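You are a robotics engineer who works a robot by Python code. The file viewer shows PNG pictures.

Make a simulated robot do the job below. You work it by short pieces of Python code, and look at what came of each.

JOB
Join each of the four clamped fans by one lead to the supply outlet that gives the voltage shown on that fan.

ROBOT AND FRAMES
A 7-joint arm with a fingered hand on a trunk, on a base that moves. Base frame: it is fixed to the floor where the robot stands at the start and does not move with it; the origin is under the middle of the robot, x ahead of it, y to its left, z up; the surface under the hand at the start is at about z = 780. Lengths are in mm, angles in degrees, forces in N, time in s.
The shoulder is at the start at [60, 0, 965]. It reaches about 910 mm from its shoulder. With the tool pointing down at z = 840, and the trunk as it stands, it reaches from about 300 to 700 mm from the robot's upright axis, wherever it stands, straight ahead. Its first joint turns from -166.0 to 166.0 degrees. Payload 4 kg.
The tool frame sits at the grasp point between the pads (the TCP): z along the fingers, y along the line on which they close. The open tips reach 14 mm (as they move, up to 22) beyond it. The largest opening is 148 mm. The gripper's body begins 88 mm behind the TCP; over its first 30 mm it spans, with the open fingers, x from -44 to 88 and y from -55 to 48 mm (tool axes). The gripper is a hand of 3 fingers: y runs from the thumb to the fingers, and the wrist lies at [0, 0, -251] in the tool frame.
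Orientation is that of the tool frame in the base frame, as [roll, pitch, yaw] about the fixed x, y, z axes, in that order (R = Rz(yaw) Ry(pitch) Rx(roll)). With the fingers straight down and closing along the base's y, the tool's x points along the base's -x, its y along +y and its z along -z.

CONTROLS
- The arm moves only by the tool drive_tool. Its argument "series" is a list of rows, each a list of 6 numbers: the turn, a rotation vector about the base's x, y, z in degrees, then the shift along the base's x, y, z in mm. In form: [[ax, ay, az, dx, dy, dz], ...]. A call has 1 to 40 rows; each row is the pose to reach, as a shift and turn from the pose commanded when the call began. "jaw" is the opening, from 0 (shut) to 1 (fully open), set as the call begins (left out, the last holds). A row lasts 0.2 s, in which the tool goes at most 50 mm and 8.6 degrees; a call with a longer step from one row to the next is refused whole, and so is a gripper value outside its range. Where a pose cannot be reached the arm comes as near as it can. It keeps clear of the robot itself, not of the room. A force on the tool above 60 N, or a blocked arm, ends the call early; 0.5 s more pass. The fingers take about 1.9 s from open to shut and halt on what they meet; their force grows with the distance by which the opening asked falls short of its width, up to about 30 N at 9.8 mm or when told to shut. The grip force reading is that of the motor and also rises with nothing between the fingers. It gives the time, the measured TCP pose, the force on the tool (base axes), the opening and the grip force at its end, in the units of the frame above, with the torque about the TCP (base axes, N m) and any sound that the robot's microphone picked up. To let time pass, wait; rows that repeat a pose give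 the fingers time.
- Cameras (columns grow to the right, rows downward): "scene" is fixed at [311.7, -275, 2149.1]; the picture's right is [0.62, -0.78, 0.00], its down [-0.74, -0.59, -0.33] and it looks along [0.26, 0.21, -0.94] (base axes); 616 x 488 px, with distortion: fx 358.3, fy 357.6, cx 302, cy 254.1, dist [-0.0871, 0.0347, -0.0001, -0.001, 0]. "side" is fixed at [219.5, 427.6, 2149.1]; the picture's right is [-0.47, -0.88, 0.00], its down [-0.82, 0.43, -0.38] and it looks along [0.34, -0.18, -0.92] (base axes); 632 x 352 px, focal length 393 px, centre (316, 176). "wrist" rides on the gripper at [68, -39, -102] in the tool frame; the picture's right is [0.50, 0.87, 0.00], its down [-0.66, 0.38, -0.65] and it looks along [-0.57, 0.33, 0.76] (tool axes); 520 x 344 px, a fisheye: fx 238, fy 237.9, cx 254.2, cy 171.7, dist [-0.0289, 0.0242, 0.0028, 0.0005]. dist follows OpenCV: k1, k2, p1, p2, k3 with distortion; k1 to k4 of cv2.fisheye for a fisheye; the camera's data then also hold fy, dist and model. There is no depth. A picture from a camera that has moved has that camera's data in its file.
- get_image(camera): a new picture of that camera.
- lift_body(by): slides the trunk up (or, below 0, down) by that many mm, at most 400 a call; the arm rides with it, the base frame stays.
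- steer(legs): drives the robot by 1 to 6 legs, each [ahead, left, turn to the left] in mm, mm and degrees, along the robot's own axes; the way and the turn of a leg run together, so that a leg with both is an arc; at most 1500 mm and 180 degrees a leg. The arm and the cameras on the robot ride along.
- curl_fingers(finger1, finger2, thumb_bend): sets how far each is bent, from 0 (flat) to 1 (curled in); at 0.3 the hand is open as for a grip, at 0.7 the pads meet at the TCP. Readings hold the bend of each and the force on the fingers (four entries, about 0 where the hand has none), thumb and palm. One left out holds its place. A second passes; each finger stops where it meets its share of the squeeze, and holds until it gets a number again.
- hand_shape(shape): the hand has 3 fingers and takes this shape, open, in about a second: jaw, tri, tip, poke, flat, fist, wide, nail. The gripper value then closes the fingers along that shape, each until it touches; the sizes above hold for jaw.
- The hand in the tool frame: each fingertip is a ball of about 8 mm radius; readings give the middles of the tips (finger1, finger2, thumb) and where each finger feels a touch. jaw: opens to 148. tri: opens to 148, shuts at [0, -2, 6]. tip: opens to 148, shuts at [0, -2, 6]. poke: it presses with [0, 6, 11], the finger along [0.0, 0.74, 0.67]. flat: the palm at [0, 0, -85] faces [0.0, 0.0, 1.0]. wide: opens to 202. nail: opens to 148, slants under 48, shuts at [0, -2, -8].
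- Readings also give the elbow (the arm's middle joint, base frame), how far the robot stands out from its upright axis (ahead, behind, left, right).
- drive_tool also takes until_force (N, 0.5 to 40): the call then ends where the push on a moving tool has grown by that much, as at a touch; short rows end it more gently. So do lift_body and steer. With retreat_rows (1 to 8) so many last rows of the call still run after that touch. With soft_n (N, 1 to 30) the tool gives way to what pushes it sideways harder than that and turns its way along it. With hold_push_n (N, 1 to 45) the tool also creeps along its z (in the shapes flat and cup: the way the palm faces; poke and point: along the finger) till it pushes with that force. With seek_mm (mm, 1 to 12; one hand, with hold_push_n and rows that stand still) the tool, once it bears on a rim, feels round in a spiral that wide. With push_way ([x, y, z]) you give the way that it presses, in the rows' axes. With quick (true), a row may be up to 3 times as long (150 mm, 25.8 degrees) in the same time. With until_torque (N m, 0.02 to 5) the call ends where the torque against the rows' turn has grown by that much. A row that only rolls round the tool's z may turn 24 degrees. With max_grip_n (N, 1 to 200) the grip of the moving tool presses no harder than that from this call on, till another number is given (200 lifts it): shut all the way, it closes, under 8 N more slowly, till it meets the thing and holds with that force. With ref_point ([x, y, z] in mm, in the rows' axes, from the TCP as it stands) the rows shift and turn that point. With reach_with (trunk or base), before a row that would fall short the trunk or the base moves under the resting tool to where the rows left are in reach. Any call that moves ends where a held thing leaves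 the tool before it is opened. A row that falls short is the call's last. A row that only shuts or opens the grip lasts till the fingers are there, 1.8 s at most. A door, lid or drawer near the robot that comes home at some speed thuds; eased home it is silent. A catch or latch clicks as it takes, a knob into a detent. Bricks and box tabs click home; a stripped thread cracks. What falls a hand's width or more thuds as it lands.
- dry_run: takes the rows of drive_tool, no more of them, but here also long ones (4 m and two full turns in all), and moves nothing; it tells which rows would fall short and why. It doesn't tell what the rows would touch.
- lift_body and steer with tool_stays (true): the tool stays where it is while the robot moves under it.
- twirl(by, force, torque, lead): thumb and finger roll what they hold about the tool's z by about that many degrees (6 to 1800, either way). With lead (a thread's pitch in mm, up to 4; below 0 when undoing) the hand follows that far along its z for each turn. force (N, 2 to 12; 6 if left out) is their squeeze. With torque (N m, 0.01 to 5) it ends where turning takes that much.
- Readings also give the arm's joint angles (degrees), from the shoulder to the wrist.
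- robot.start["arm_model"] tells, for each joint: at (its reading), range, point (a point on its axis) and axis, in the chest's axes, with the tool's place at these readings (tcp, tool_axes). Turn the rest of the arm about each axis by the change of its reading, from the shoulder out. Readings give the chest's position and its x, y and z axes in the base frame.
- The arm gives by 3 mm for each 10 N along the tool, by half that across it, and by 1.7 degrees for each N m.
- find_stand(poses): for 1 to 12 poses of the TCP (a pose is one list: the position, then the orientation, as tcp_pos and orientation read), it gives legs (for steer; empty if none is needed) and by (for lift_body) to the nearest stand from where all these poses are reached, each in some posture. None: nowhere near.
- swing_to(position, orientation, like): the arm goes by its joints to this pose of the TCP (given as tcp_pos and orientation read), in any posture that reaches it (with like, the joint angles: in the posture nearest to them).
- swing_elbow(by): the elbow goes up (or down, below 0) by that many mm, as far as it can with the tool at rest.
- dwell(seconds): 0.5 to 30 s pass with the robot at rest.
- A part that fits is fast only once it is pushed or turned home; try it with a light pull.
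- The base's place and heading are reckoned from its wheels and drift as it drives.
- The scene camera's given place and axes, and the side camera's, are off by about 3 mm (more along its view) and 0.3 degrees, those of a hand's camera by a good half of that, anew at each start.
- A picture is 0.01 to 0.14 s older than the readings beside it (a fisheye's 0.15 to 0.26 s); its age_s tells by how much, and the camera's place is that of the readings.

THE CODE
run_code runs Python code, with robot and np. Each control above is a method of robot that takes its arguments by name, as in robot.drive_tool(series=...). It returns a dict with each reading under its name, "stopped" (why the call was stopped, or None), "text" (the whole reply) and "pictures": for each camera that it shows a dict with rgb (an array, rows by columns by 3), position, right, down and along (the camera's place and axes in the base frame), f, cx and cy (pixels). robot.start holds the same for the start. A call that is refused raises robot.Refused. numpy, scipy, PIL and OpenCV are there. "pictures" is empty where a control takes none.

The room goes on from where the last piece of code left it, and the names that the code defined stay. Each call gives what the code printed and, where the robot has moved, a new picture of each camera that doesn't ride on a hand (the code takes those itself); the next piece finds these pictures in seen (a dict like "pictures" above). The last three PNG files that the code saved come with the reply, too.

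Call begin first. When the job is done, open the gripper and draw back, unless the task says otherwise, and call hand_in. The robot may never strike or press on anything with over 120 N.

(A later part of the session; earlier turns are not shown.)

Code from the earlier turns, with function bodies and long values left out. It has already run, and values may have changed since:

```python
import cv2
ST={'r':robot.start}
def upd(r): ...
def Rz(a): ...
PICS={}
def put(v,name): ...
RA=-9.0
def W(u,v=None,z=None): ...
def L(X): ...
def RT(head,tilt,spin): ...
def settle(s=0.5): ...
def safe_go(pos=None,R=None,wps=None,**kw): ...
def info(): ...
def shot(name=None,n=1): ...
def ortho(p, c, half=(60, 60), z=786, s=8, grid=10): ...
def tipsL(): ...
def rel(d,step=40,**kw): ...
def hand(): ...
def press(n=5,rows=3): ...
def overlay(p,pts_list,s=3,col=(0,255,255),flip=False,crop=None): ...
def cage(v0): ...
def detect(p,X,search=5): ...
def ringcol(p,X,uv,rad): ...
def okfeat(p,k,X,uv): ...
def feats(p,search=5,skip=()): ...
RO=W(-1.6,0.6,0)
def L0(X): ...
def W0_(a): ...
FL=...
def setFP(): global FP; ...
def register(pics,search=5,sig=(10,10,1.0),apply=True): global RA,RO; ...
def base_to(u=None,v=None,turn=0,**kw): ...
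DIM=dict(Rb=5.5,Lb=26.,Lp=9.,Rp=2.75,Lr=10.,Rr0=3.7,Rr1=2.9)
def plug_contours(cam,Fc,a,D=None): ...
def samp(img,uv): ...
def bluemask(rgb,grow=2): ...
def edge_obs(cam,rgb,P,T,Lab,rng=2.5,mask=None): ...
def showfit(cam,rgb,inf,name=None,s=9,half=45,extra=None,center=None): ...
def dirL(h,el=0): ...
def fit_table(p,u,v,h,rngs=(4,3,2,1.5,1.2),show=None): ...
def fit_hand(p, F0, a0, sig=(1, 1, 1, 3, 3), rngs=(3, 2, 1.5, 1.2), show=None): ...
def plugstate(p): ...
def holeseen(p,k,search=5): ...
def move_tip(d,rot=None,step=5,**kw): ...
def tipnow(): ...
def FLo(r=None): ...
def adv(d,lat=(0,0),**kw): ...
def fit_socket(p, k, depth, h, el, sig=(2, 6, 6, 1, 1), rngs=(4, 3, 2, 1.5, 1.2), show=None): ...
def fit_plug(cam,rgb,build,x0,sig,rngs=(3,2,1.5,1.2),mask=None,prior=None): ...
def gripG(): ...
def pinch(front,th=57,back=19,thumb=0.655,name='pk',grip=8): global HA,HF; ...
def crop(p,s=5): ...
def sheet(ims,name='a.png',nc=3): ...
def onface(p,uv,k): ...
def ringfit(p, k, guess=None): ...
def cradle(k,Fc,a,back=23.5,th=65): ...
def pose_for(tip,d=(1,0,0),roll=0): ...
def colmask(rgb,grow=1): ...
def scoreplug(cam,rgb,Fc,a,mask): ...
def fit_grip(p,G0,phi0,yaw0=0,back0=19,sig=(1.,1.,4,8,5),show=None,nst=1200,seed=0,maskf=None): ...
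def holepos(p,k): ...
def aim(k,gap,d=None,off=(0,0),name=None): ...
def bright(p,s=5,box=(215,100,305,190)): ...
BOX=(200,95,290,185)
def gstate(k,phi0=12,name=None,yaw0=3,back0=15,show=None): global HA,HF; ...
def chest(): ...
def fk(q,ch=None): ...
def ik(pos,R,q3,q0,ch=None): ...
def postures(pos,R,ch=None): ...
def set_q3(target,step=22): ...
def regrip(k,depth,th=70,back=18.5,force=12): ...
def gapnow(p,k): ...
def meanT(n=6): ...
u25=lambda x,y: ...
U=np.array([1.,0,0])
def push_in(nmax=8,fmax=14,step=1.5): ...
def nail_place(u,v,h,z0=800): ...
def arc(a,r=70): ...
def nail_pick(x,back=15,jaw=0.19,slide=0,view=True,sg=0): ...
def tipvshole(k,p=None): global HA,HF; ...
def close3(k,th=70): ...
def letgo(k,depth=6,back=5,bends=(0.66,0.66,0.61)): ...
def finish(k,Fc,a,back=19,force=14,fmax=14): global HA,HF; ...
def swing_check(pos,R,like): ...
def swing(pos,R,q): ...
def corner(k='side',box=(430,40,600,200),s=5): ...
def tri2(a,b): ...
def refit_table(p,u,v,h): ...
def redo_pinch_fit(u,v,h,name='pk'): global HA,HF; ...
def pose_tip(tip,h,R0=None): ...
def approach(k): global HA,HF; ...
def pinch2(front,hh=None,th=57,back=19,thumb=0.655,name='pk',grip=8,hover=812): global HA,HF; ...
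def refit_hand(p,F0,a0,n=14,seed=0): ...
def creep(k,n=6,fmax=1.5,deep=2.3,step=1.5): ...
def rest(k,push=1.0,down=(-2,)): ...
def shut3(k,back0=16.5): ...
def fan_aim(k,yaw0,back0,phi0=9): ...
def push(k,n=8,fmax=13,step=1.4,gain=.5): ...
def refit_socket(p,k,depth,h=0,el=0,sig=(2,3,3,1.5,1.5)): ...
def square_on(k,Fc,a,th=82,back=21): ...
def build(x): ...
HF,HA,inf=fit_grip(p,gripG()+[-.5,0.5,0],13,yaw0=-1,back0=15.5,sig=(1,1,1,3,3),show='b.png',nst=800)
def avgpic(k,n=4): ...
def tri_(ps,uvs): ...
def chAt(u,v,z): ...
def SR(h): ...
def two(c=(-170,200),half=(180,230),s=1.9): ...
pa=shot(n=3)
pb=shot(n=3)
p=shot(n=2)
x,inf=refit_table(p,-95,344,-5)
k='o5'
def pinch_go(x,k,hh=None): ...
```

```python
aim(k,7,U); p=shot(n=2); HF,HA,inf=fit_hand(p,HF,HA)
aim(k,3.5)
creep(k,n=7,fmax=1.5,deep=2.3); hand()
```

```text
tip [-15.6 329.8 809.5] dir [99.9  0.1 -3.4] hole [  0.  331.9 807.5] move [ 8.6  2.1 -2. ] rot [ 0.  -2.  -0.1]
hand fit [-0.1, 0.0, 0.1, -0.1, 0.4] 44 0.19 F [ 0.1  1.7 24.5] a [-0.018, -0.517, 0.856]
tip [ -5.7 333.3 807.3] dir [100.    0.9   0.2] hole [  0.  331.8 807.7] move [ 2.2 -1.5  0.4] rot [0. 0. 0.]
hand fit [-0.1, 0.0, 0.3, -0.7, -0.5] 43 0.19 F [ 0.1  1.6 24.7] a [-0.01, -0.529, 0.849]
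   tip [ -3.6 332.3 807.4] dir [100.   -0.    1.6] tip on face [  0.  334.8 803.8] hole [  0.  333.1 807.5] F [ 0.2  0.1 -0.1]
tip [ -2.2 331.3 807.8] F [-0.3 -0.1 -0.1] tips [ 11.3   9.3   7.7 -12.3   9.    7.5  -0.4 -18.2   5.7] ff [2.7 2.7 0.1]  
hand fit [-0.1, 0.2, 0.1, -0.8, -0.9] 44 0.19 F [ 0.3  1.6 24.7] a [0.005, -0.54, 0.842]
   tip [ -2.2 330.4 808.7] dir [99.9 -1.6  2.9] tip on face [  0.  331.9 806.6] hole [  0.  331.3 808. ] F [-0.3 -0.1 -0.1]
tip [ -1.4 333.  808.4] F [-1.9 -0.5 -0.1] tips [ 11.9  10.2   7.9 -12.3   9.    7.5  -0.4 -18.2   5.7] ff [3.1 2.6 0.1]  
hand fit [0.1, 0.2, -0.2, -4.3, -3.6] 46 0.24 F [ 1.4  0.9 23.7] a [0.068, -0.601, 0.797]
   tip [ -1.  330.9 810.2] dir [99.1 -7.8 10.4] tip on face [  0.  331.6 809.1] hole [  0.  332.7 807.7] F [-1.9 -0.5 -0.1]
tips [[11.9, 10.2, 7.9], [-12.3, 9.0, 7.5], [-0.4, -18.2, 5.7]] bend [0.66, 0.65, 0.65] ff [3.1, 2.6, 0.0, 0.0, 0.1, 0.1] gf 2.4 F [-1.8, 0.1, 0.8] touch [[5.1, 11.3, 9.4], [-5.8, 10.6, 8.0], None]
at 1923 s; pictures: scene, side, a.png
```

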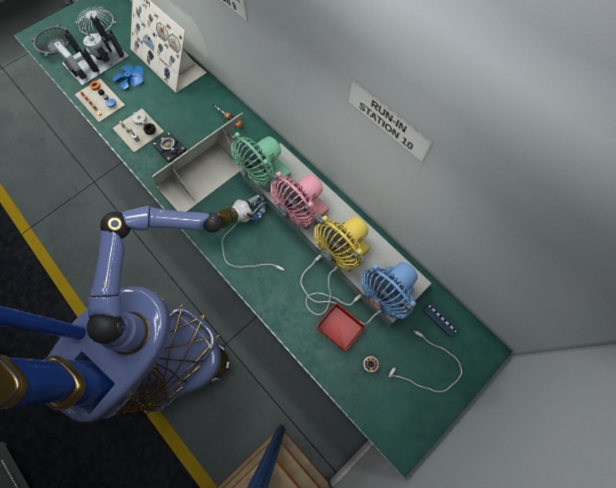

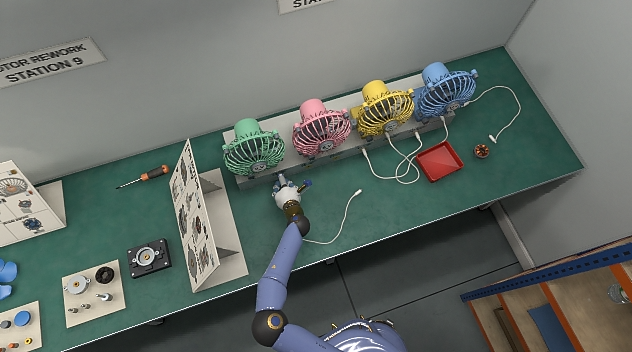

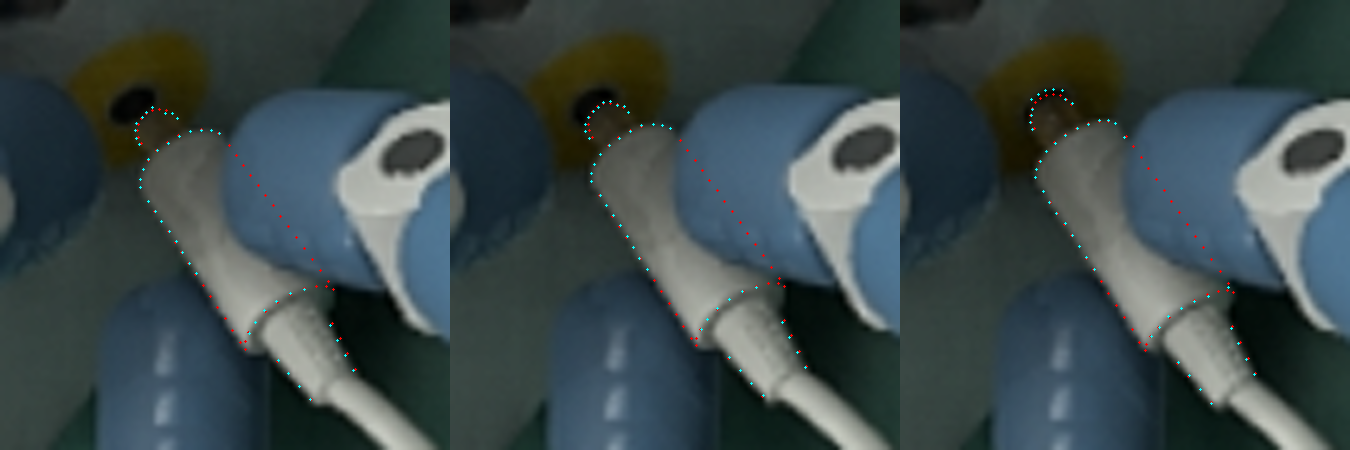

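```python
adv(0.5,(-1.2,1.8)); p=shot(n=2); i1=bright(p,s=6,box=BOX)
Fc,a,x=fit_socket(p,k,1.5,-2,3,sig=(2,4,4,1,1),rngs=(3,2,1.5,1.2))
adv(0.9,(-0.3,0.3)); p=shot(n=2); put(np.hstack([i1,bright(p,s=6,box=BOX)]),'a.png'); hand()
Fc,a,x=fit_socket(p,k,2,0,0,sig=(2,4,4,1,1),rngs=(3,2,1.5,1.2),show='b.png')
```

```text
tip [ -1.2 329.9 811.1] F [-2.4  0.2 -0.1] tips [ 11.9  10.2   7.9 -12.3   9.    7.5  -0.4 -18.2   5.7] ff [2.9 2.7 0.1]  
socket fit depth,head,elev,dv,dz [1.5, -5.5, 7.5, -0.0, 0.1] 46 0.19
tip [ -0.5 329.3 811.8] F [-2.9 -0.1 -0. ] tips [ 11.9  10.2   7.9 -12.3   9.    7.5  -0.4 -18.2   5.7] ff [3.  2.6 0. ]  
tips [[11.9, 10.2, 7.9], [-12.3, 9.0, 7.5], [-0.4, -18.2, 5.7]] bend [0.66, 0.65, 0.65] ff [3.0, 2.6, 0.1, 0.1, 0.0, 0.0] gf 2.6 F [-2.6, 0.5, -0.1] touch [[5.2, 10.9, 8.8], [-5.9, 11.1, 7.7], None]
socket fit depth,head,elev,dv,dz [1.8, -5.4, 5.1, -0.5, 0.0] 46 0.2
at 1925 s; pictures: scene, side, a.png, b.png
```

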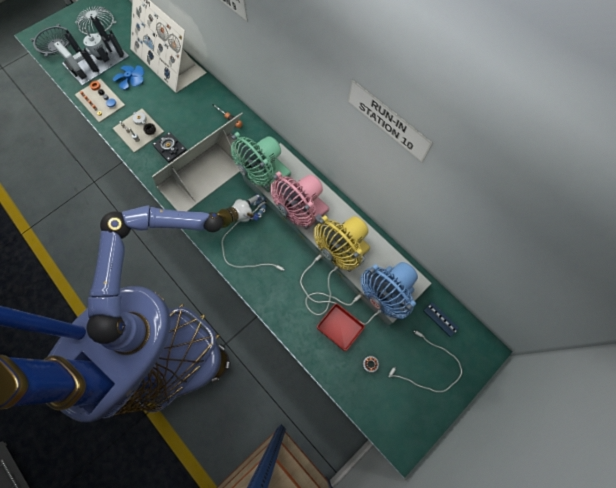

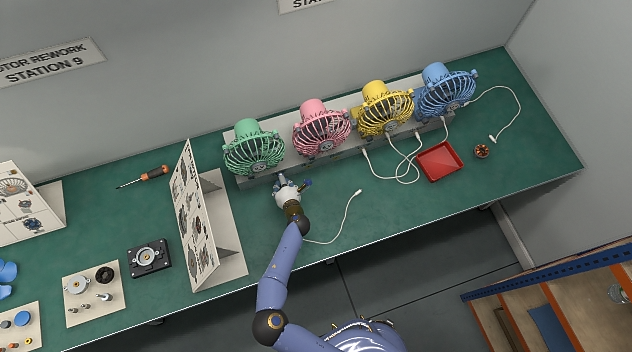

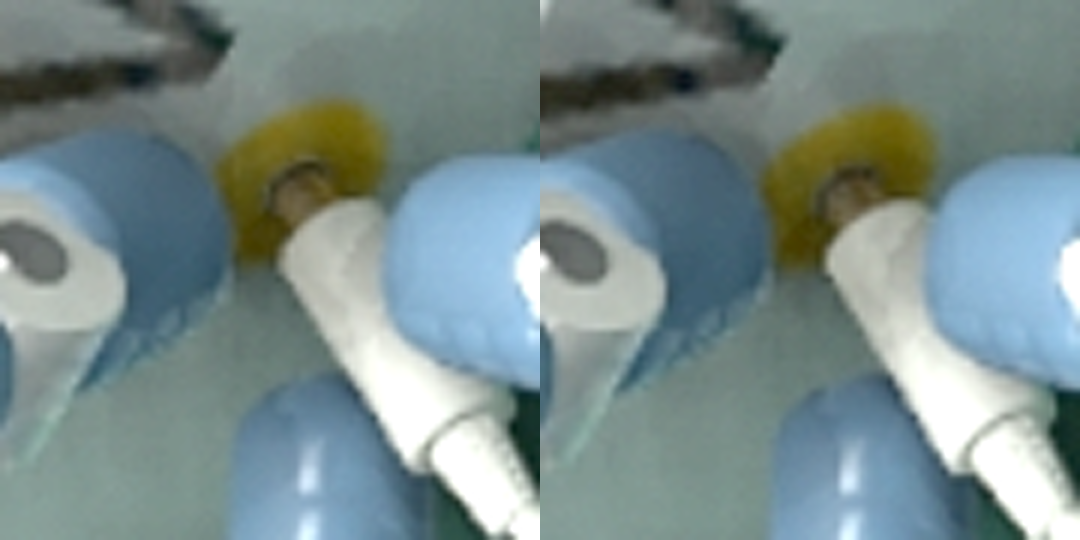

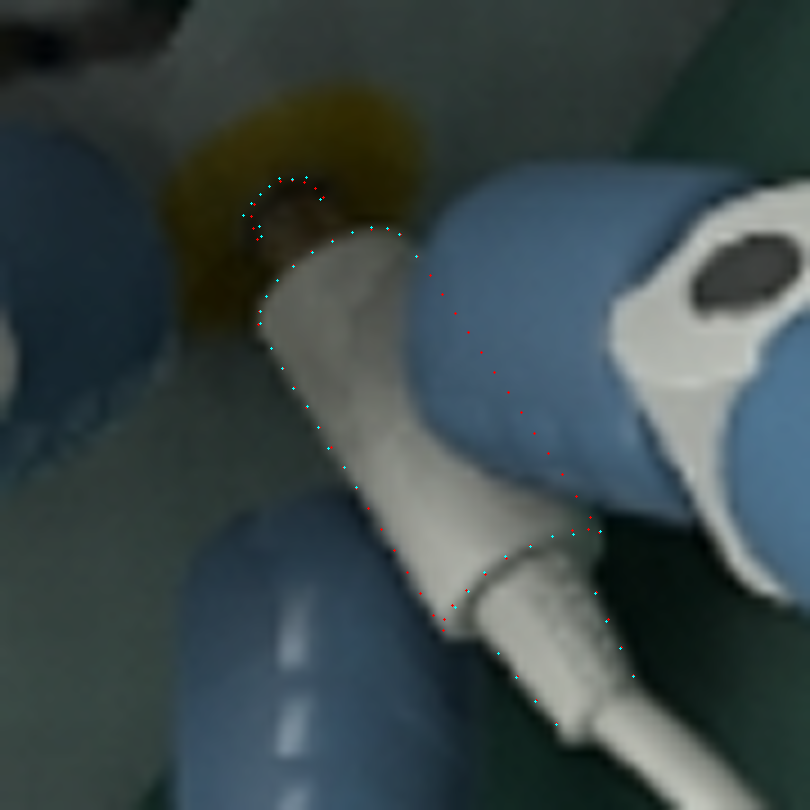

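```python
adv(0.6,(-1.2,1.2)); p=shot(n=2); fit_socket(p,k,2,-2,3,sig=(2,4,4,1,1),rngs=(3,2,1.5,1.2))
Fc,a,x=rest(k,push=0.6,down=(-2,))
print(Fc,a)
```

```text
tip [ -0.3 329.1 814.8] F [-3.1 -0.3  0. ] tips [ 11.9  10.2   7.9 -12.   11.1   7.8  -0.4 -18.2   5.7] ff [2.7 3.  0. ]  
socket fit depth,head,elev,dv,dz [2.1, -2.4, 2.6, 0.3, 0.4] 44 0.21
tip [  1.5 329.5 812.8] F [-3.4  0.1  0.4] tips [ 11.9  10.2   7.9 -12.   11.1   7.8  -0.4 -18.2   5.7] ff [2.6 3.  0. ]  
tip [  0.9 328.7 811.3] F [-3. -0.  0.] tips [ 11.9  10.2   7.9 -12.   11.1   7.8  -0.4 -18.2   5.7] ff [2.8 2.8 0. ]  
tips [[18.3, 10.9, 6.2], [-20.2, 10.8, 6.3], [-0.4, -18.2, 5.7]] bend [0.62, 0.62, 0.65] ff [0.0, 0.0, 0.1, 0.1, 0.0, 0.0] gf 0.1 F [1.2, -0.9, 0.9] touch None
rest depth,head,elev,dv,dz [ 2.6 -1.5 16.4 -0.3  0.4] 63 0.23
[ -6.5 331.7 806.2] [ 1.  -0.   0.3]
at 1931 s; pictures: scene, side, a.png
```

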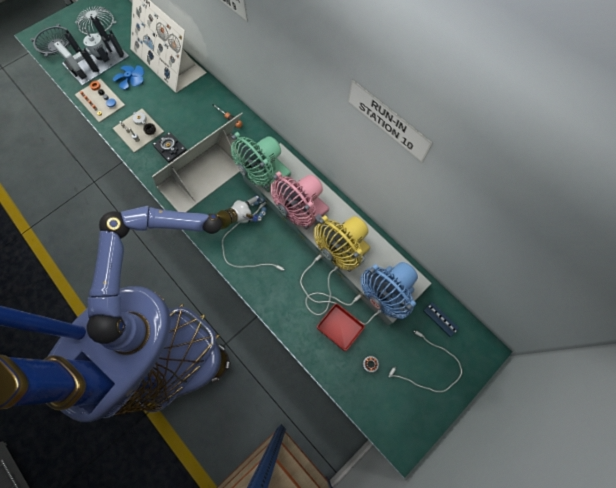

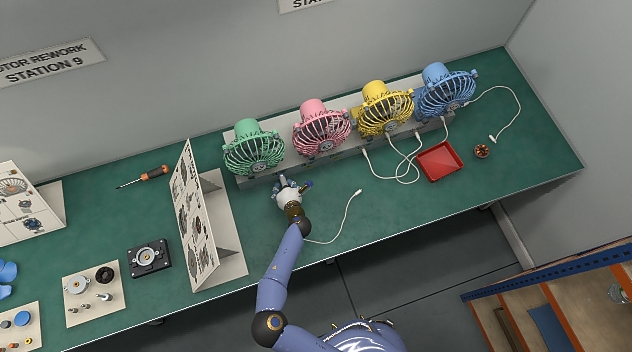

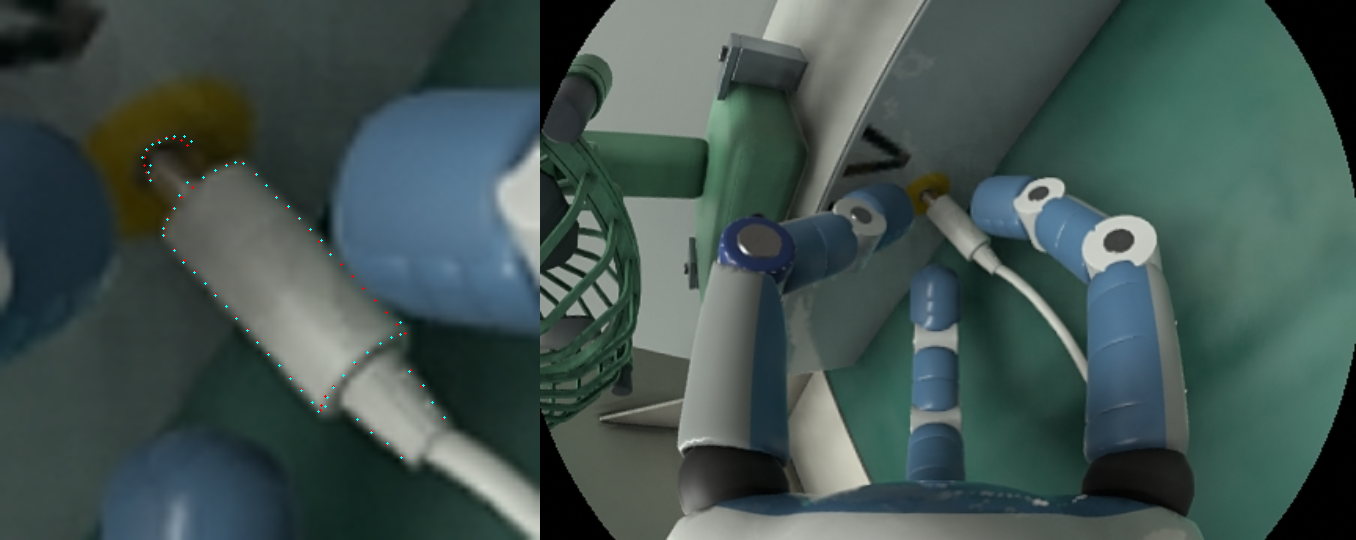

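```python
def cradlefit(k,name='b.png'):
    p=shot(n=3); best=None
    def build(x):
        a=dirL(x[1],x[2]); tip=np.array(FL[k])+[x[0],x[3],x[4]]; return W(tip-DIM['Lp']*a),Rz(RA)@a
    for d0 in(-3,0,2.5):
        for e0 in(0,6,12):
            for dz in(0,3):
                x,inf=fit_plug(p,p['rgb'],build,[d0,0,e0,0,dz],np.array((2,4,5,1,2.)),(3,2,1.5,1.2)); s=inf['n']-40*inf['rms']
                if best is None or s>best[0]: best=(s,x,inf)
    s,x,inf=best; showfit(p,p['rgb'],inf,name,s=7); F_,a_=build(x); F_=L(F_); a_=a_@Rz(RA); m=tipsL()[:2].mean(0)
    print(np.round(x,1),inf['n'],round(inf['rms'],2),'back',round((F_-m)@a_,1),'off',m-(F_-((F_-m)@a_)*a_)); return F_,a_
ims=cradle(k,Fc,a,back=24); put(np.hstack(ims),'a.png'); hand(); cradlefit(k)
```

```text
[-29.3 314.4 789.9 -29.2 352.9 789.9] False
[-30.4 319.3 790.  -29.9 349.9 790.3]
tips [[9.4, 6.2, 6.4], [-9.9, 6.1, 4.9], [0.7, -26.0, 6.1]] bend [0.68, 0.68, 0.6] ff [0.1, 0.1, 0.0, 0.1, 0.0, 0.0] gf 0.3 F [0.4, 0.5, -0.5] touch None
[-28.9 325.2 791.6 -30.2 344.5 792.3]
move [-0.9 -3.1  8.3]
[-28.6 321.7 799.6 -29.9 341.  800.3]
socket fit depth,head,elev,dv,dz [2.1, 0.1, 4.4, 0.5, 0.5] 56 0.22
tips [[9.4, 6.2, 6.4], [-9.9, 6.1, 4.9], [0.7, -26.0, 6.1]] bend [0.68, 0.68, 0.6] ff [0.1, 0.0, 0.1, 0.0, 0.0, 0.0] gf 0.2 F [0.4, 0.8, 0.2] touch None
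[1.5 0.2 4.4 0.  1. ] 55 0.21 back 21.9 off [ 0.5 -0.4 -7.2]
at 1940 s; pictures: scene, side, a.png, b.png
```

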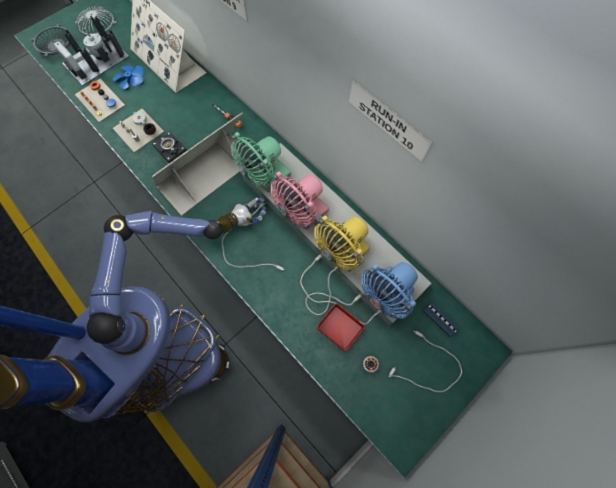

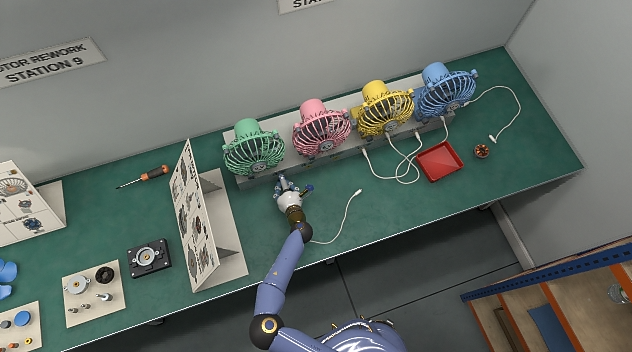

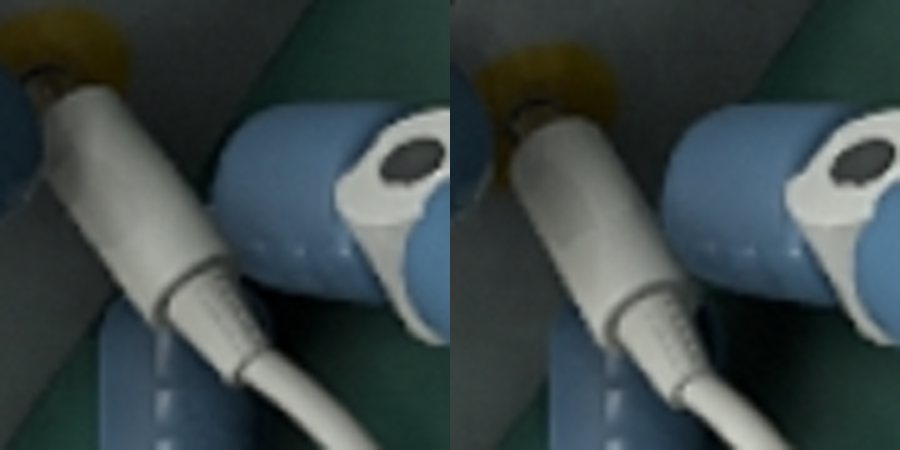

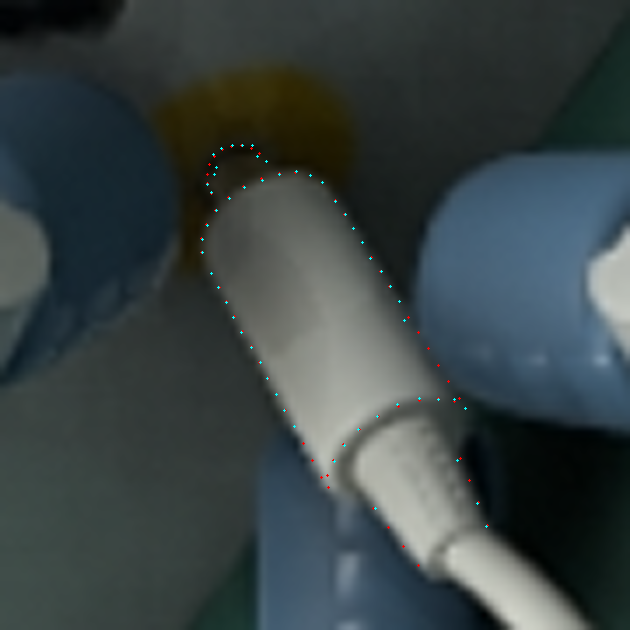

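```python
shut3(k,back0=15)
adv(-5,(0,0.5)); adv(-8,(0,3)); settle()
def gfit(p,back0=15.5,phi0=12,yaw0=0,show='b.png'):
    global HF,HA
    HF,HA,inf=fit_grip(p,gripG()+[-.5,0.3,0],phi0,yaw0=yaw0,back0=back0,sig=(1,1,1.3,3.5,3),show=show,nst=800); t,a=plugstate(p)
    print('   tip',t,'head %.1f elev %.1f'%(np.degrees(np.arctan2(a[1],a[0])),np.degrees(np.arcsin(a[2]))))
p=shot(n=3); gfit(p); hand()
```

```text
tips [[6.9, 3.8, 5.6], [-5.5, 3.1, 6.3], [-0.3, -20.8, 5.7]] bend [0.7, 0.71, 0.63] ff [5.6, 5.9, 0.0, 0.0, 4.9, 0.0] gf 5.8 F [-0.1, 0.0, 0.0] touch [[2.9, 0.1, 5.1], [-0.8, 0.2, 4.5], [1.7, -15.3, 9.0]]
[0.1 0.3 0.8]
tips [[5.9, 2.6, 6.2], [-5.4, 2.9, 5.9], [0.0, -19.4, 4.8]] bend [0.7, 0.71, 0.63] ff [10.1, 11.1, 0.1, 0.1, 9.8, 0.1] gf 11.9 F [-0.5, 0.7, 0.1] touch [[1.7, 0.5, 5.4], [-0.5, -0.6, 4.7], [-0.3, -15.3, 6.9]]
[0.5 0.3 1.2]
grip fit dx,dup,back,phi,yaw [-0.6, -1.3, 12.6, 15.2, -1.4] 27 0.28 score 124
   tip [ -1.4 332.1 807.8] head 1.4 elev -9.7 F [0.5 0.3 1.2]
tip [ -8.  331.1 806.4] F [-0.6 -0.3  0. ] tips [  5.9   2.6   6.2  -5.4   2.9   5.9   0.  -19.4   4.8] ff [10.4 11.6  9. ]  
tip [-15.9 330.7 810.9] F [-0.1  0.1 -0.4] tips [  5.9   2.6   6.2  -5.4   2.9   5.9   0.  -19.4   4.8] ff [10.3 11.5  8.9]  
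grip fit dx,dup,back,phi,yaw [-0.7, -0.1, 14.5, 16.7, -3.6] 30 0.22 score 133
   tip [-12.8 332.8 812.1] head 3.7 elev -8.3
tips [[5.9, 2.6, 6.2], [-5.4, 2.9, 5.9], [0.0, -19.4, 4.8]] bend [0.71, 0.71, 0.63] ff [10.3, 11.5, 0.1, 0.0, 8.9, 0.1] gf 12.2 F [0.6, 0.6, 0.0] touch [[2.3, 0.2, 4.9], [-0.7, -1.3, 4.4], [0.4, -14.2, 6.5]]
at 1946 s; pictures: scene, side, a.png, b.png
```

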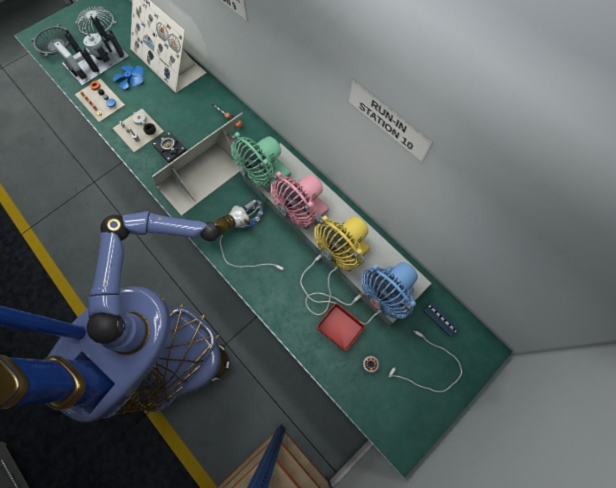

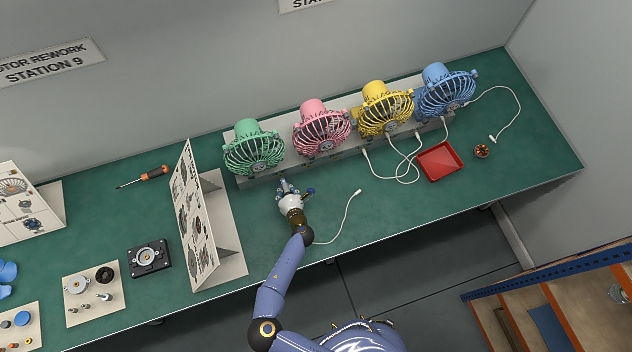

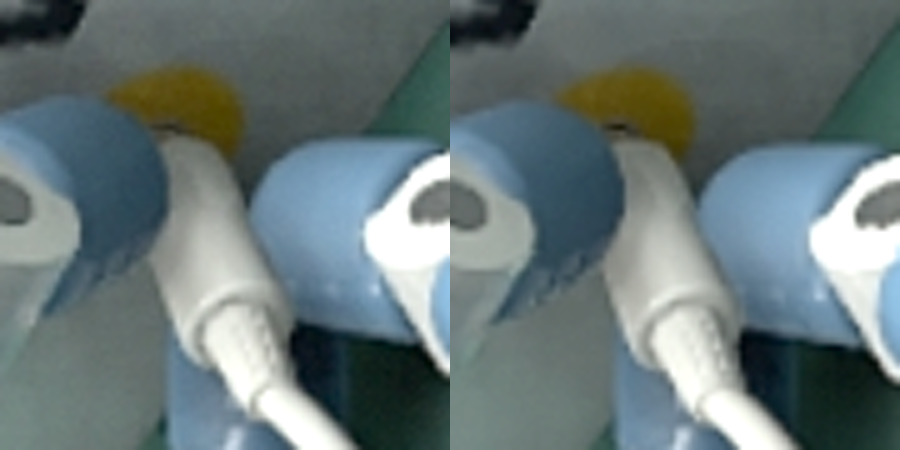

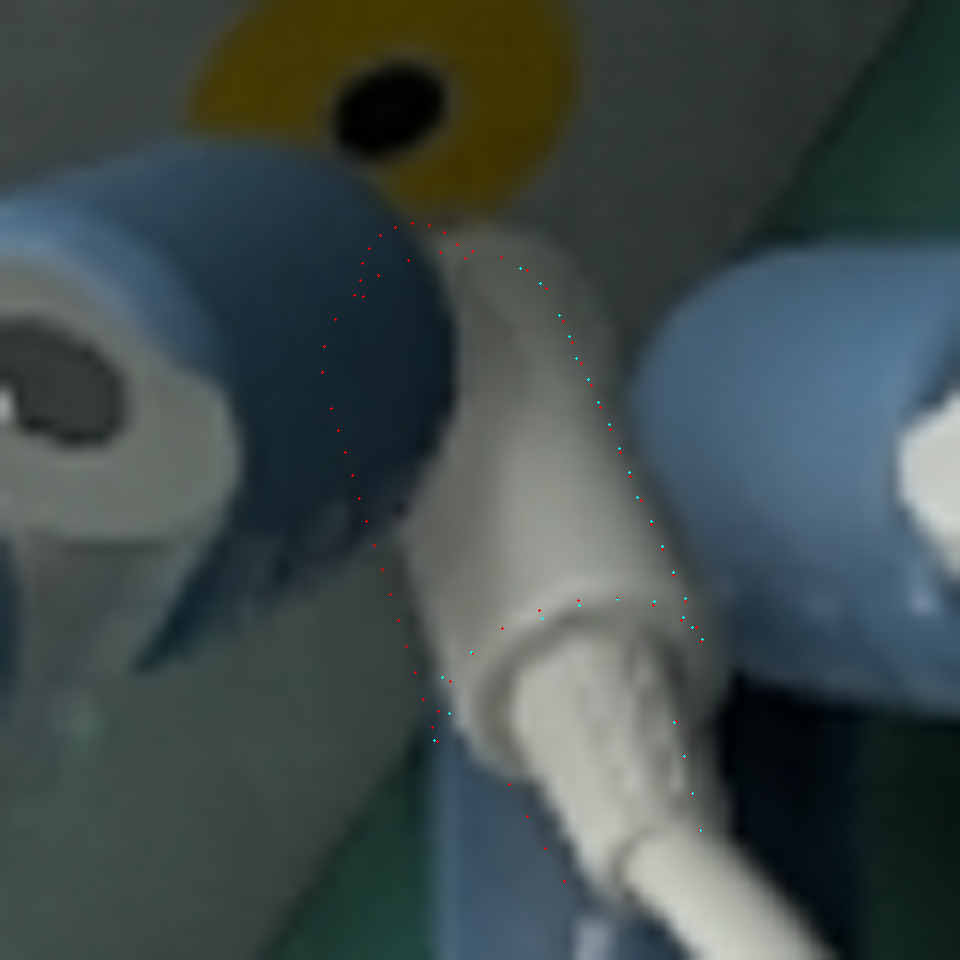

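```python
k='jG'
T1,R1=pose_for((-40,345,835)); T2,R2=pose_for((-22,363.5,870.5))
safe_go(wps=[(T1,R1),(T2,R2)],step=8,astep=3,quiet=True); settle(); info()
p=shot('g1',n=3); register([p],search=6,sig=(3,3,.1)); p=shot('g1',n=3)
HF,HA,inf=fit_grip(p,gripG()+[0,1,0],16,yaw0=-2,back0=15.5,sig=(1,1,1.3,3.5,3),show='b.png',nst=1000); print(plugstate(p),holepos(p,k))
put(cv2.resize(p['rgb'],None,fx=2,fy=2,interpolation=cv2.INTER_CUBIC),'a.png')
```

```text
L tcp [-53.7 365.1 866.9] elbow [-560.   548.8 1023. ] wrist [-293.5  380.8  939.4] q [-53.5, 81.6, -75.7, 103.5, -11.8, -33.9, -93.9] base [-24.6, 327.2, 0.7]
reg ['o5', 'jG'] [-0.5, 0.12, 0.01] res med/max 0.32 0.47
grip fit dx,dup,back,phi,yaw [0.0, 0.1, 14.7, 17.7, -1.0] 36 0.21 score 164
(array([-22.1, 362.9, 870.5]), array([ 1., -0.,  0.])) [ 15.  363.8 870.6]
at 1949 s; pictures: scene, side, b.png, a.png
```

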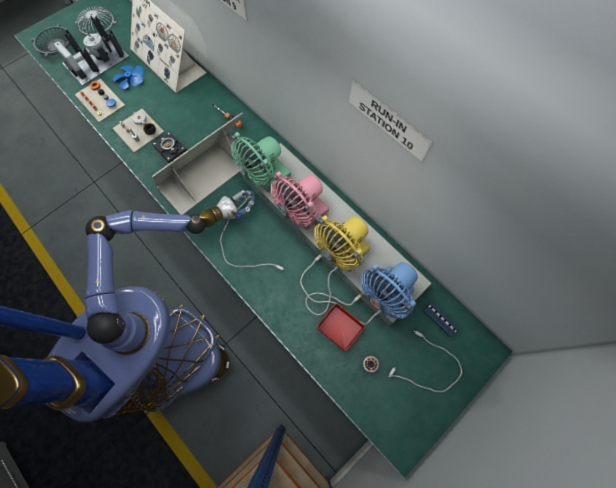

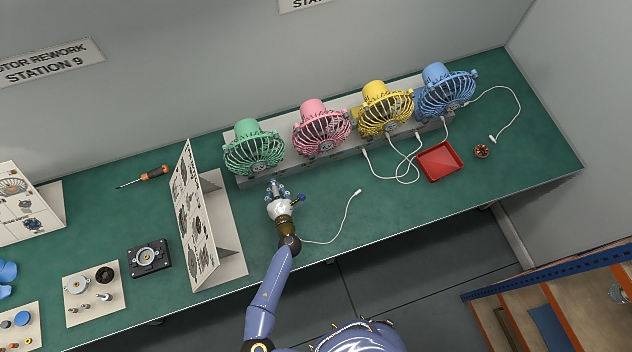

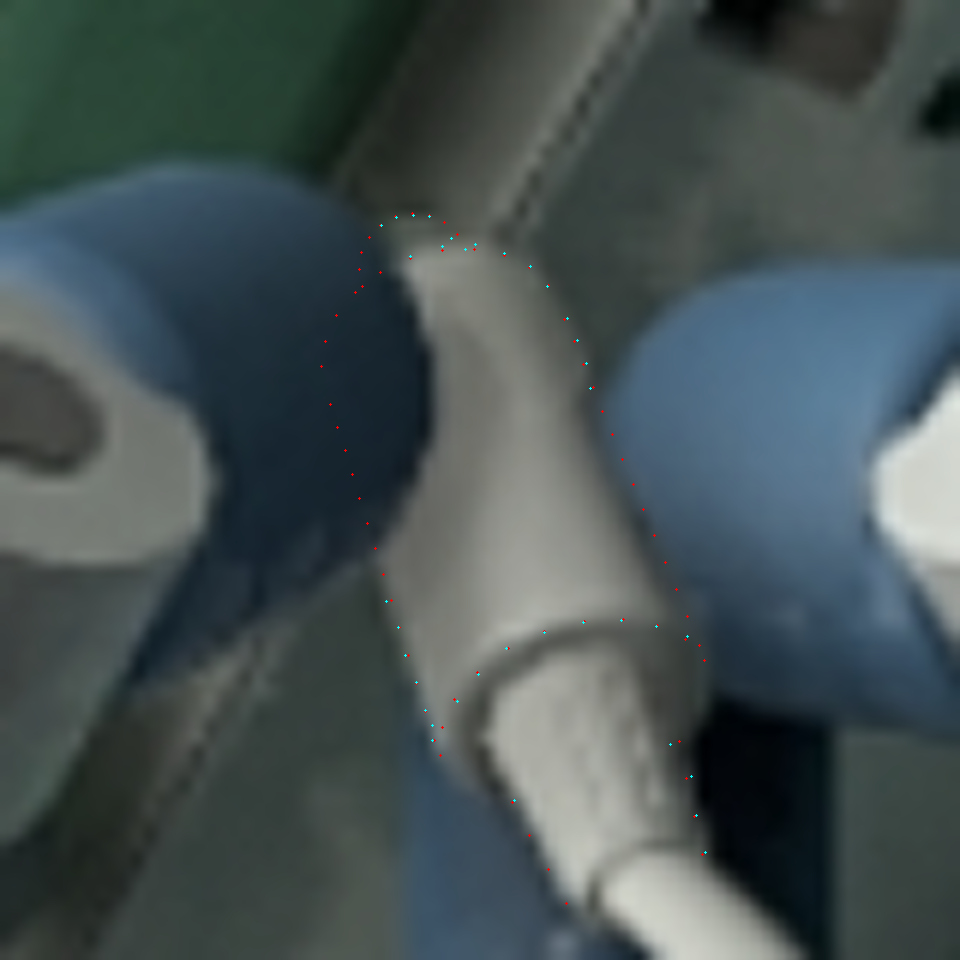

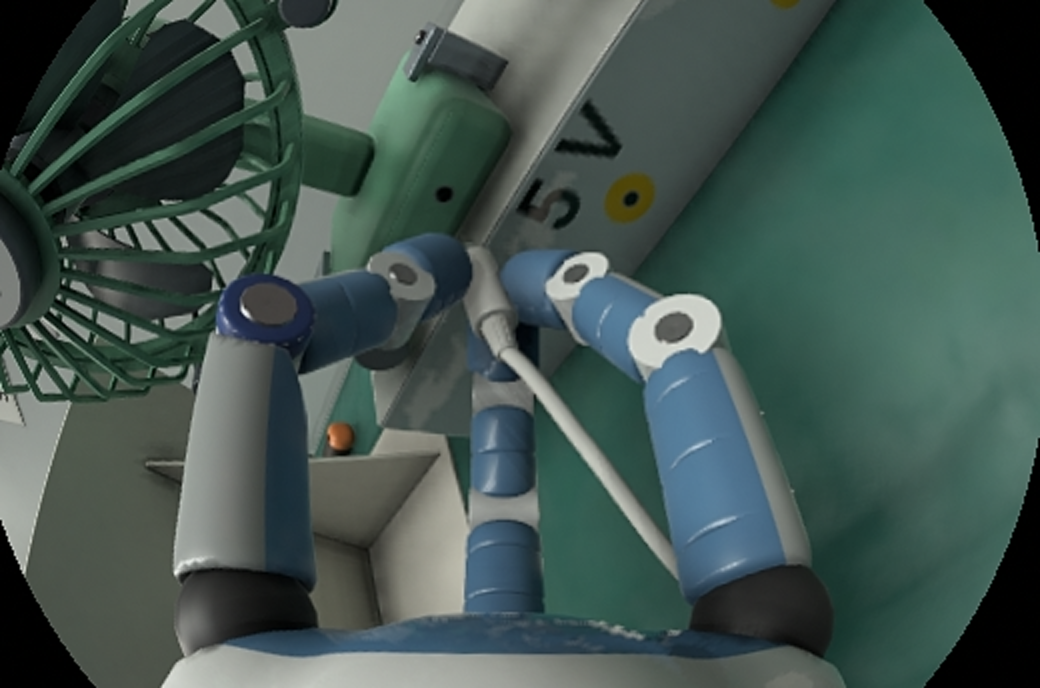

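```python
def regrip_fit(p,show=None):
    global HF,HA
    ph=np.degrees(np.arctan2(-HA[1],HA[2])); yw=np.degrees(np.arcsin(HA[0])); G=gripG(); bk=(HF-G)@HA
    F0,A0=HF.copy(),HA.copy()
    F1,A1,inf=fit_grip(p,HF-bk*HA,ph,yaw0=yw,back0=bk,sig=(.6,.6,.7,2,2),show=show,nst=300)
    dt=(F1+9.5*A1)-(F0+9.5*A0); print('   tip change',dt)
    if np.linalg.norm(dt)<2.5: HF=(F0+F1)/2; HA=(A0+A1)/np.linalg.norm(A0+A1)
def fan_in(k):
    aim(k,20,U); regrip_fit(shot(n=3))
    aim(k,11,U); regrip_fit(shot(n=3),'b.png')
    aim(k,6); p=shot(n=3); h=holepos(p,k); t=tipnow(); print('hole',h,'tip',t); ims=[bright(p,box=BOX)]
    adv(3,tuple(np.clip((h-t)[1:],-1,1)*.6))
    for i in range(5):
        adv(1.4)
        if -FLo()[0]>1.8 or tipnow()[0]>FL[k][0]+2.2: break
    ims.append(bright(shot(n=2),box=BOX)); put(np.hstack(ims),'a.png'); hand(); print(tipsL())
fan_in(k)
```

```text
tip [-22.1 362.9 870.5] dir [99.9 -4.6  1.5] hole [ 15.  363.8 870.6] move [17.1  1.   0.1] rot [-0.   0.8  2.6]
grip fit dx,dup,back,phi,yaw [0.2, 0.1, 14.5, 16.9, -1.0] 38 0.22 score 166
   tip change [0.3 0.2 0.1]
tip [ -3.8 361.3 869.3] dir [100.   -0.5  -0.3] hole [ 15.  363.8 870.9] move [7.8 2.5 1.6] rot [ 0. -0.  0.]
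grip fit dx,dup,back,phi,yaw [0.2, 0.1, 14.4, 16.7, -0.9] 39 0.22 score 175
   tip change [0.2 0.2 0. ]
tip [  3.6 364.3 871.2] dir [100.   -0.6  -0.7] hole [ 15.  364.  870.2] move [ 5.4 -0.3 -0.9] rot [0. 0. 0.]
hole [ 15.  364.3 870.7] tip [  8.1 364.9 870.1]
tip [ 10.9 365.4 870.7] F [ 0.2  0.4 -0. ] tips [  5.9   2.6   5.4  -5.7   3.3   6.2  -0.3 -18.7   4.8] ff [11.8 11.7  9.4]  
tip [ 12.8 364.7 869.3] F [-0.3 -0.1 -0.2] tips [  5.9   2.6   5.4  -5.7   3.3   6.2  -0.3 -18.7   4.8] ff [11.7 11.7  9.5]  
tip [ 14.9 363.6 870.4] F [ 0. -0. -0.] tips [  5.9   2.6   5.4  -5.    1.5   6.   -0.3 -18.7   4.8] ff [11.1 12.3  9.3]  
tip [ 15.4 364.1 871.2] F [-0.9  0.1  0.4] tips [  6.1   3.7   6.2  -5.1   4.    6.   -0.3 -18.7   4.8] ff [11.3 12.7 10.4]  
tip [ 16.4 363.4 870. ] F [-2.7 -0.2  0.8] tips [  5.7   3.4   6.   -5.    2.9   5.8  -0.3 -18.7   4.8] ff [11.6 12.  10.6]  
tips [[5.7, 3.4, 6.0], [-5.0, 2.9, 5.8], [-0.3, -18.7, 4.8]] bend [0.7, 0.71, 0.63] ff [11.6, 12.0, 0.0, 0.0, 10.6, 0.0] gf 12.0 F [-2.5, 0.2, 1.0] touch [[1.2, 0.5, 4.6], [-0.8, 0.2, 4.6], [0.9, -14.4, 6.5]]
[[-10.2 358.  861.2]
 [-10.  368.7 861.7]
 [ -4.6 364.  882.6]]
at 1959 s; pictures: scene, side, b.png, a.png
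```

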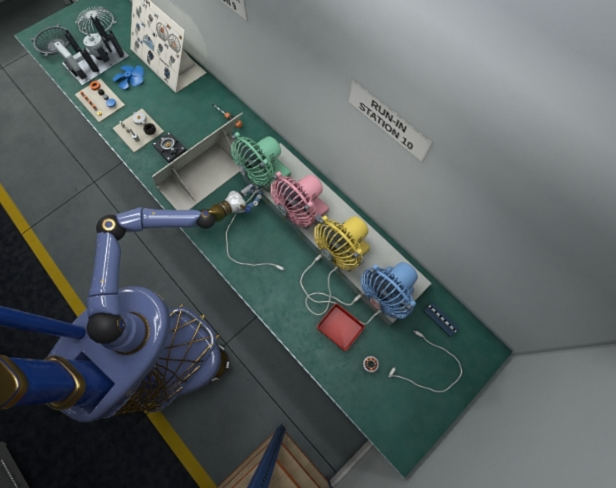

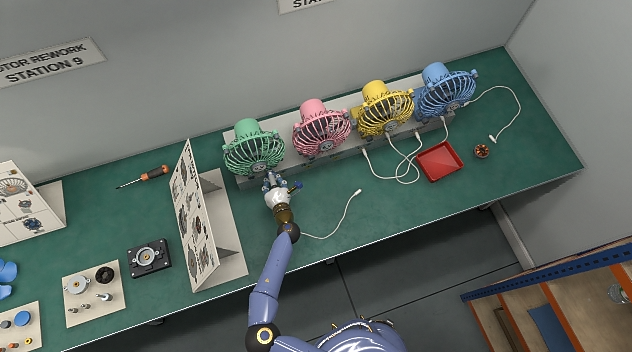

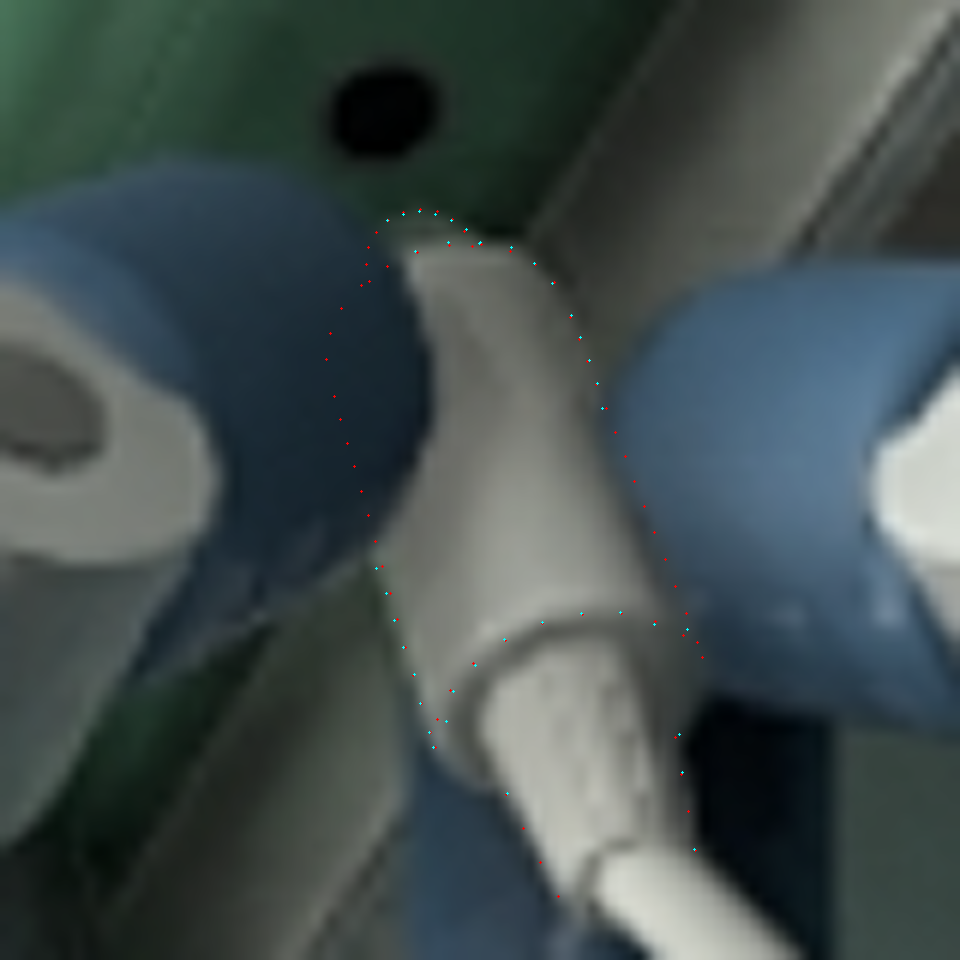

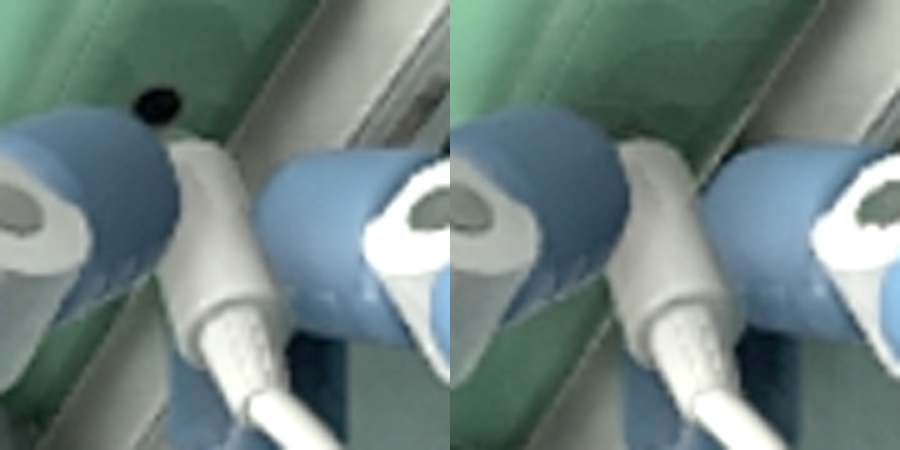

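```python
sn=push(k,n=10,fmax=13,step=1.3,gain=.4)
p=shot(n=3); put(bright(p,s=7,box=BOX),'a.png'); hand(); print(tipsL())
```

```text
tip [ 16.4 365.3 869.8] F [-3.7 -0.5  0.4] tips [  5.7   3.4   6.   -5.    2.9   5.8  -0.3 -18.7   4.8] ff [12.3 12.6 10.6]  
tip [ 18.  363.4 871.8] F [-4.9  0.1 -0.4] tips [  5.7   3.4   6.   -5.    2.9   5.8  -0.3 -18.7   4.8] ff [12.7 13.3  9.7]  
tip [ 18.5 363.4 871.7] F [-5.9  0.1 -0.1] tips [  5.7   3.4   6.   -5.    2.9   5.8  -0.3 -18.7   4.8] ff [13.1 13.7 10.4]  
tip [ 20.4 363.8 871.9] F [-8.   0.5 -0.2] tips [  4.9   4.    5.   -5.    2.9   5.8  -0.3 -18.7   4.8] ff [14.  14.  10.5]  
tip [ 21.7 363.5 872.5] F [-9.9 -0.3  0.1] tips [  4.9   4.    5.   -5.    2.9   5.8  -0.3 -18.7   4.8] ff [16.2 14.3 10.5]  
tip [ 21.7 363.6 872.4] F [-9.6  0.4  1.3] tips [  4.6   2.8   5.2  -5.    2.9   5.8  -0.3 -18.7   4.8] ff [16.4 14.8 12.1]  
tip [ 22.1 363.5 871.4] F [-12.5   0.8   0.6] tips [  4.6   2.8   5.2  -5.9   1.9   4.3  -0.3 -18.7   4.8] ff [17.  15.5 11.1]  
tip [ 22.  364.8 871.6] F [-14.4  -0.6  -0.8] tips [  6.3   3.9   5.2  -5.4   3.5   4.6   0.3 -18.3   6.2] ff [16.8 16.4 11.1]  
no snap [ -5.5 358.8 862.5  -5.7 370.5 862.9   2.1 364.9 883.4] [[2.4, 1.0, 4.7], [-1.2, 0.3, 4.9], [0.3, -13.0, 5.5]]
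tips [[6.3, 3.9, 5.2], [-5.4, 3.5, 4.6], [0.3, -18.3, 6.2]] bend [0.71, 0.71, 0.63] ff [16.8, 16.4, 0.1, 0.0, 11.1, 0.1] gf 12.3 F [-14.5, 0.9, 0.0] touch [[2.4, 1.0, 4.7], [-1.2, 0.3, 4.9], [0.3, -13.0, 5.5]]
[[ -5.5 358.8 862.5]
 [ -5.7 370.5 862.9]
 [  2.1 364.9 883.4]]
at 1968 s; pictures: scene, side, a.png
```

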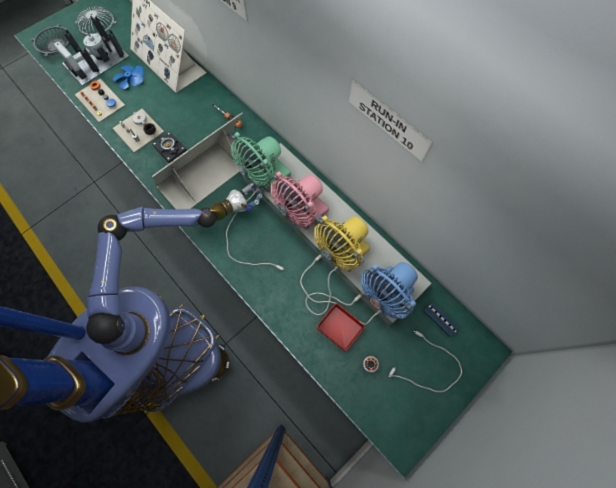

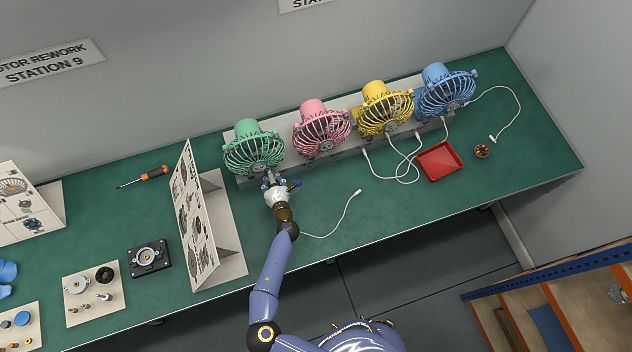

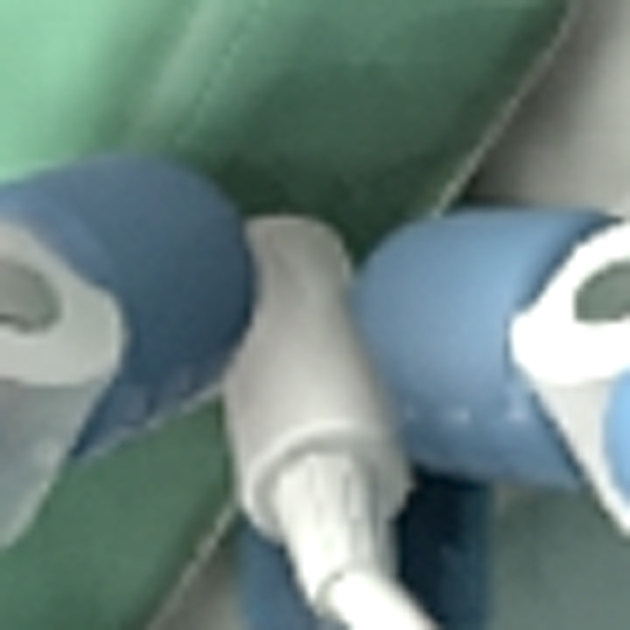

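```python
Fc,a,x=letgo(k,6,back=8,bends=(0.678,0.678,0.61))
Fc,a,x=square_on(k,Fc,U); print(Fc,a,tipsL())
```

```text
tip [ 21.4 364.8 871.3] F [-10.5   0.    1.1] tips [  6.3   3.9   5.2  -5.2   2.3   5.4   0.7 -18.5   4.7] ff [15.7 14.9 11.9]  
tip [ 22.5 364.4 871.4] F [-6.3  0.5  0.3] tips [  6.3   3.9   5.2  -5.2   2.3   5.4   0.7 -18.5   4.7] ff [ 0.   0.  10.7]  
tip [ 21.3 364.9 870.2] F [-1.4  0.3 -0.4] tips [  6.3   3.9   5.2  -4.5   1.8   6.    0.7 -18.5   4.7] ff [ 0.   0.  10.2]  
tips [[12.6, 7.2, 5.9], [-12.9, 7.4, 6.4], [-0.3, -24.0, 5.1]] bend [0.67, 0.67, 0.61] ff [0.1, 1.3, 0.0, 0.0, 0.1, 0.0] gf 1.5 F [-1.2, 0.6, 1.2] touch [None, [-10.0, 9.4, 15.2], None]
socket fit depth,head,elev,dv,dz [4.3, -0.4, -1.5, -0.4, 0.5] 56 0.24
tips [[12.1, 7.4, 6.6], [-11.0, 6.5, 6.1], [-0.3, -24.0, 5.1]] bend [0.67, 0.67, 0.61] ff [0.0, 0.1, 0.0, 0.0, 0.1, 0.1] gf 0.1 F [-0.1, -0.4, 0.9] touch None
socket refit depth,head,elev,dv,dz [ 4.6 -0.5  0.3  0.2  1.1] 54 0.26
[ 10.1 363.8 871.5] [ 1. -0.  0.] [[-15.2 352.2 854.6]
 [-15.5 375.3 855.5]
 [-12.3 364.6 885.9]]
at 1977 s; pictures: scene, side, a.png
```

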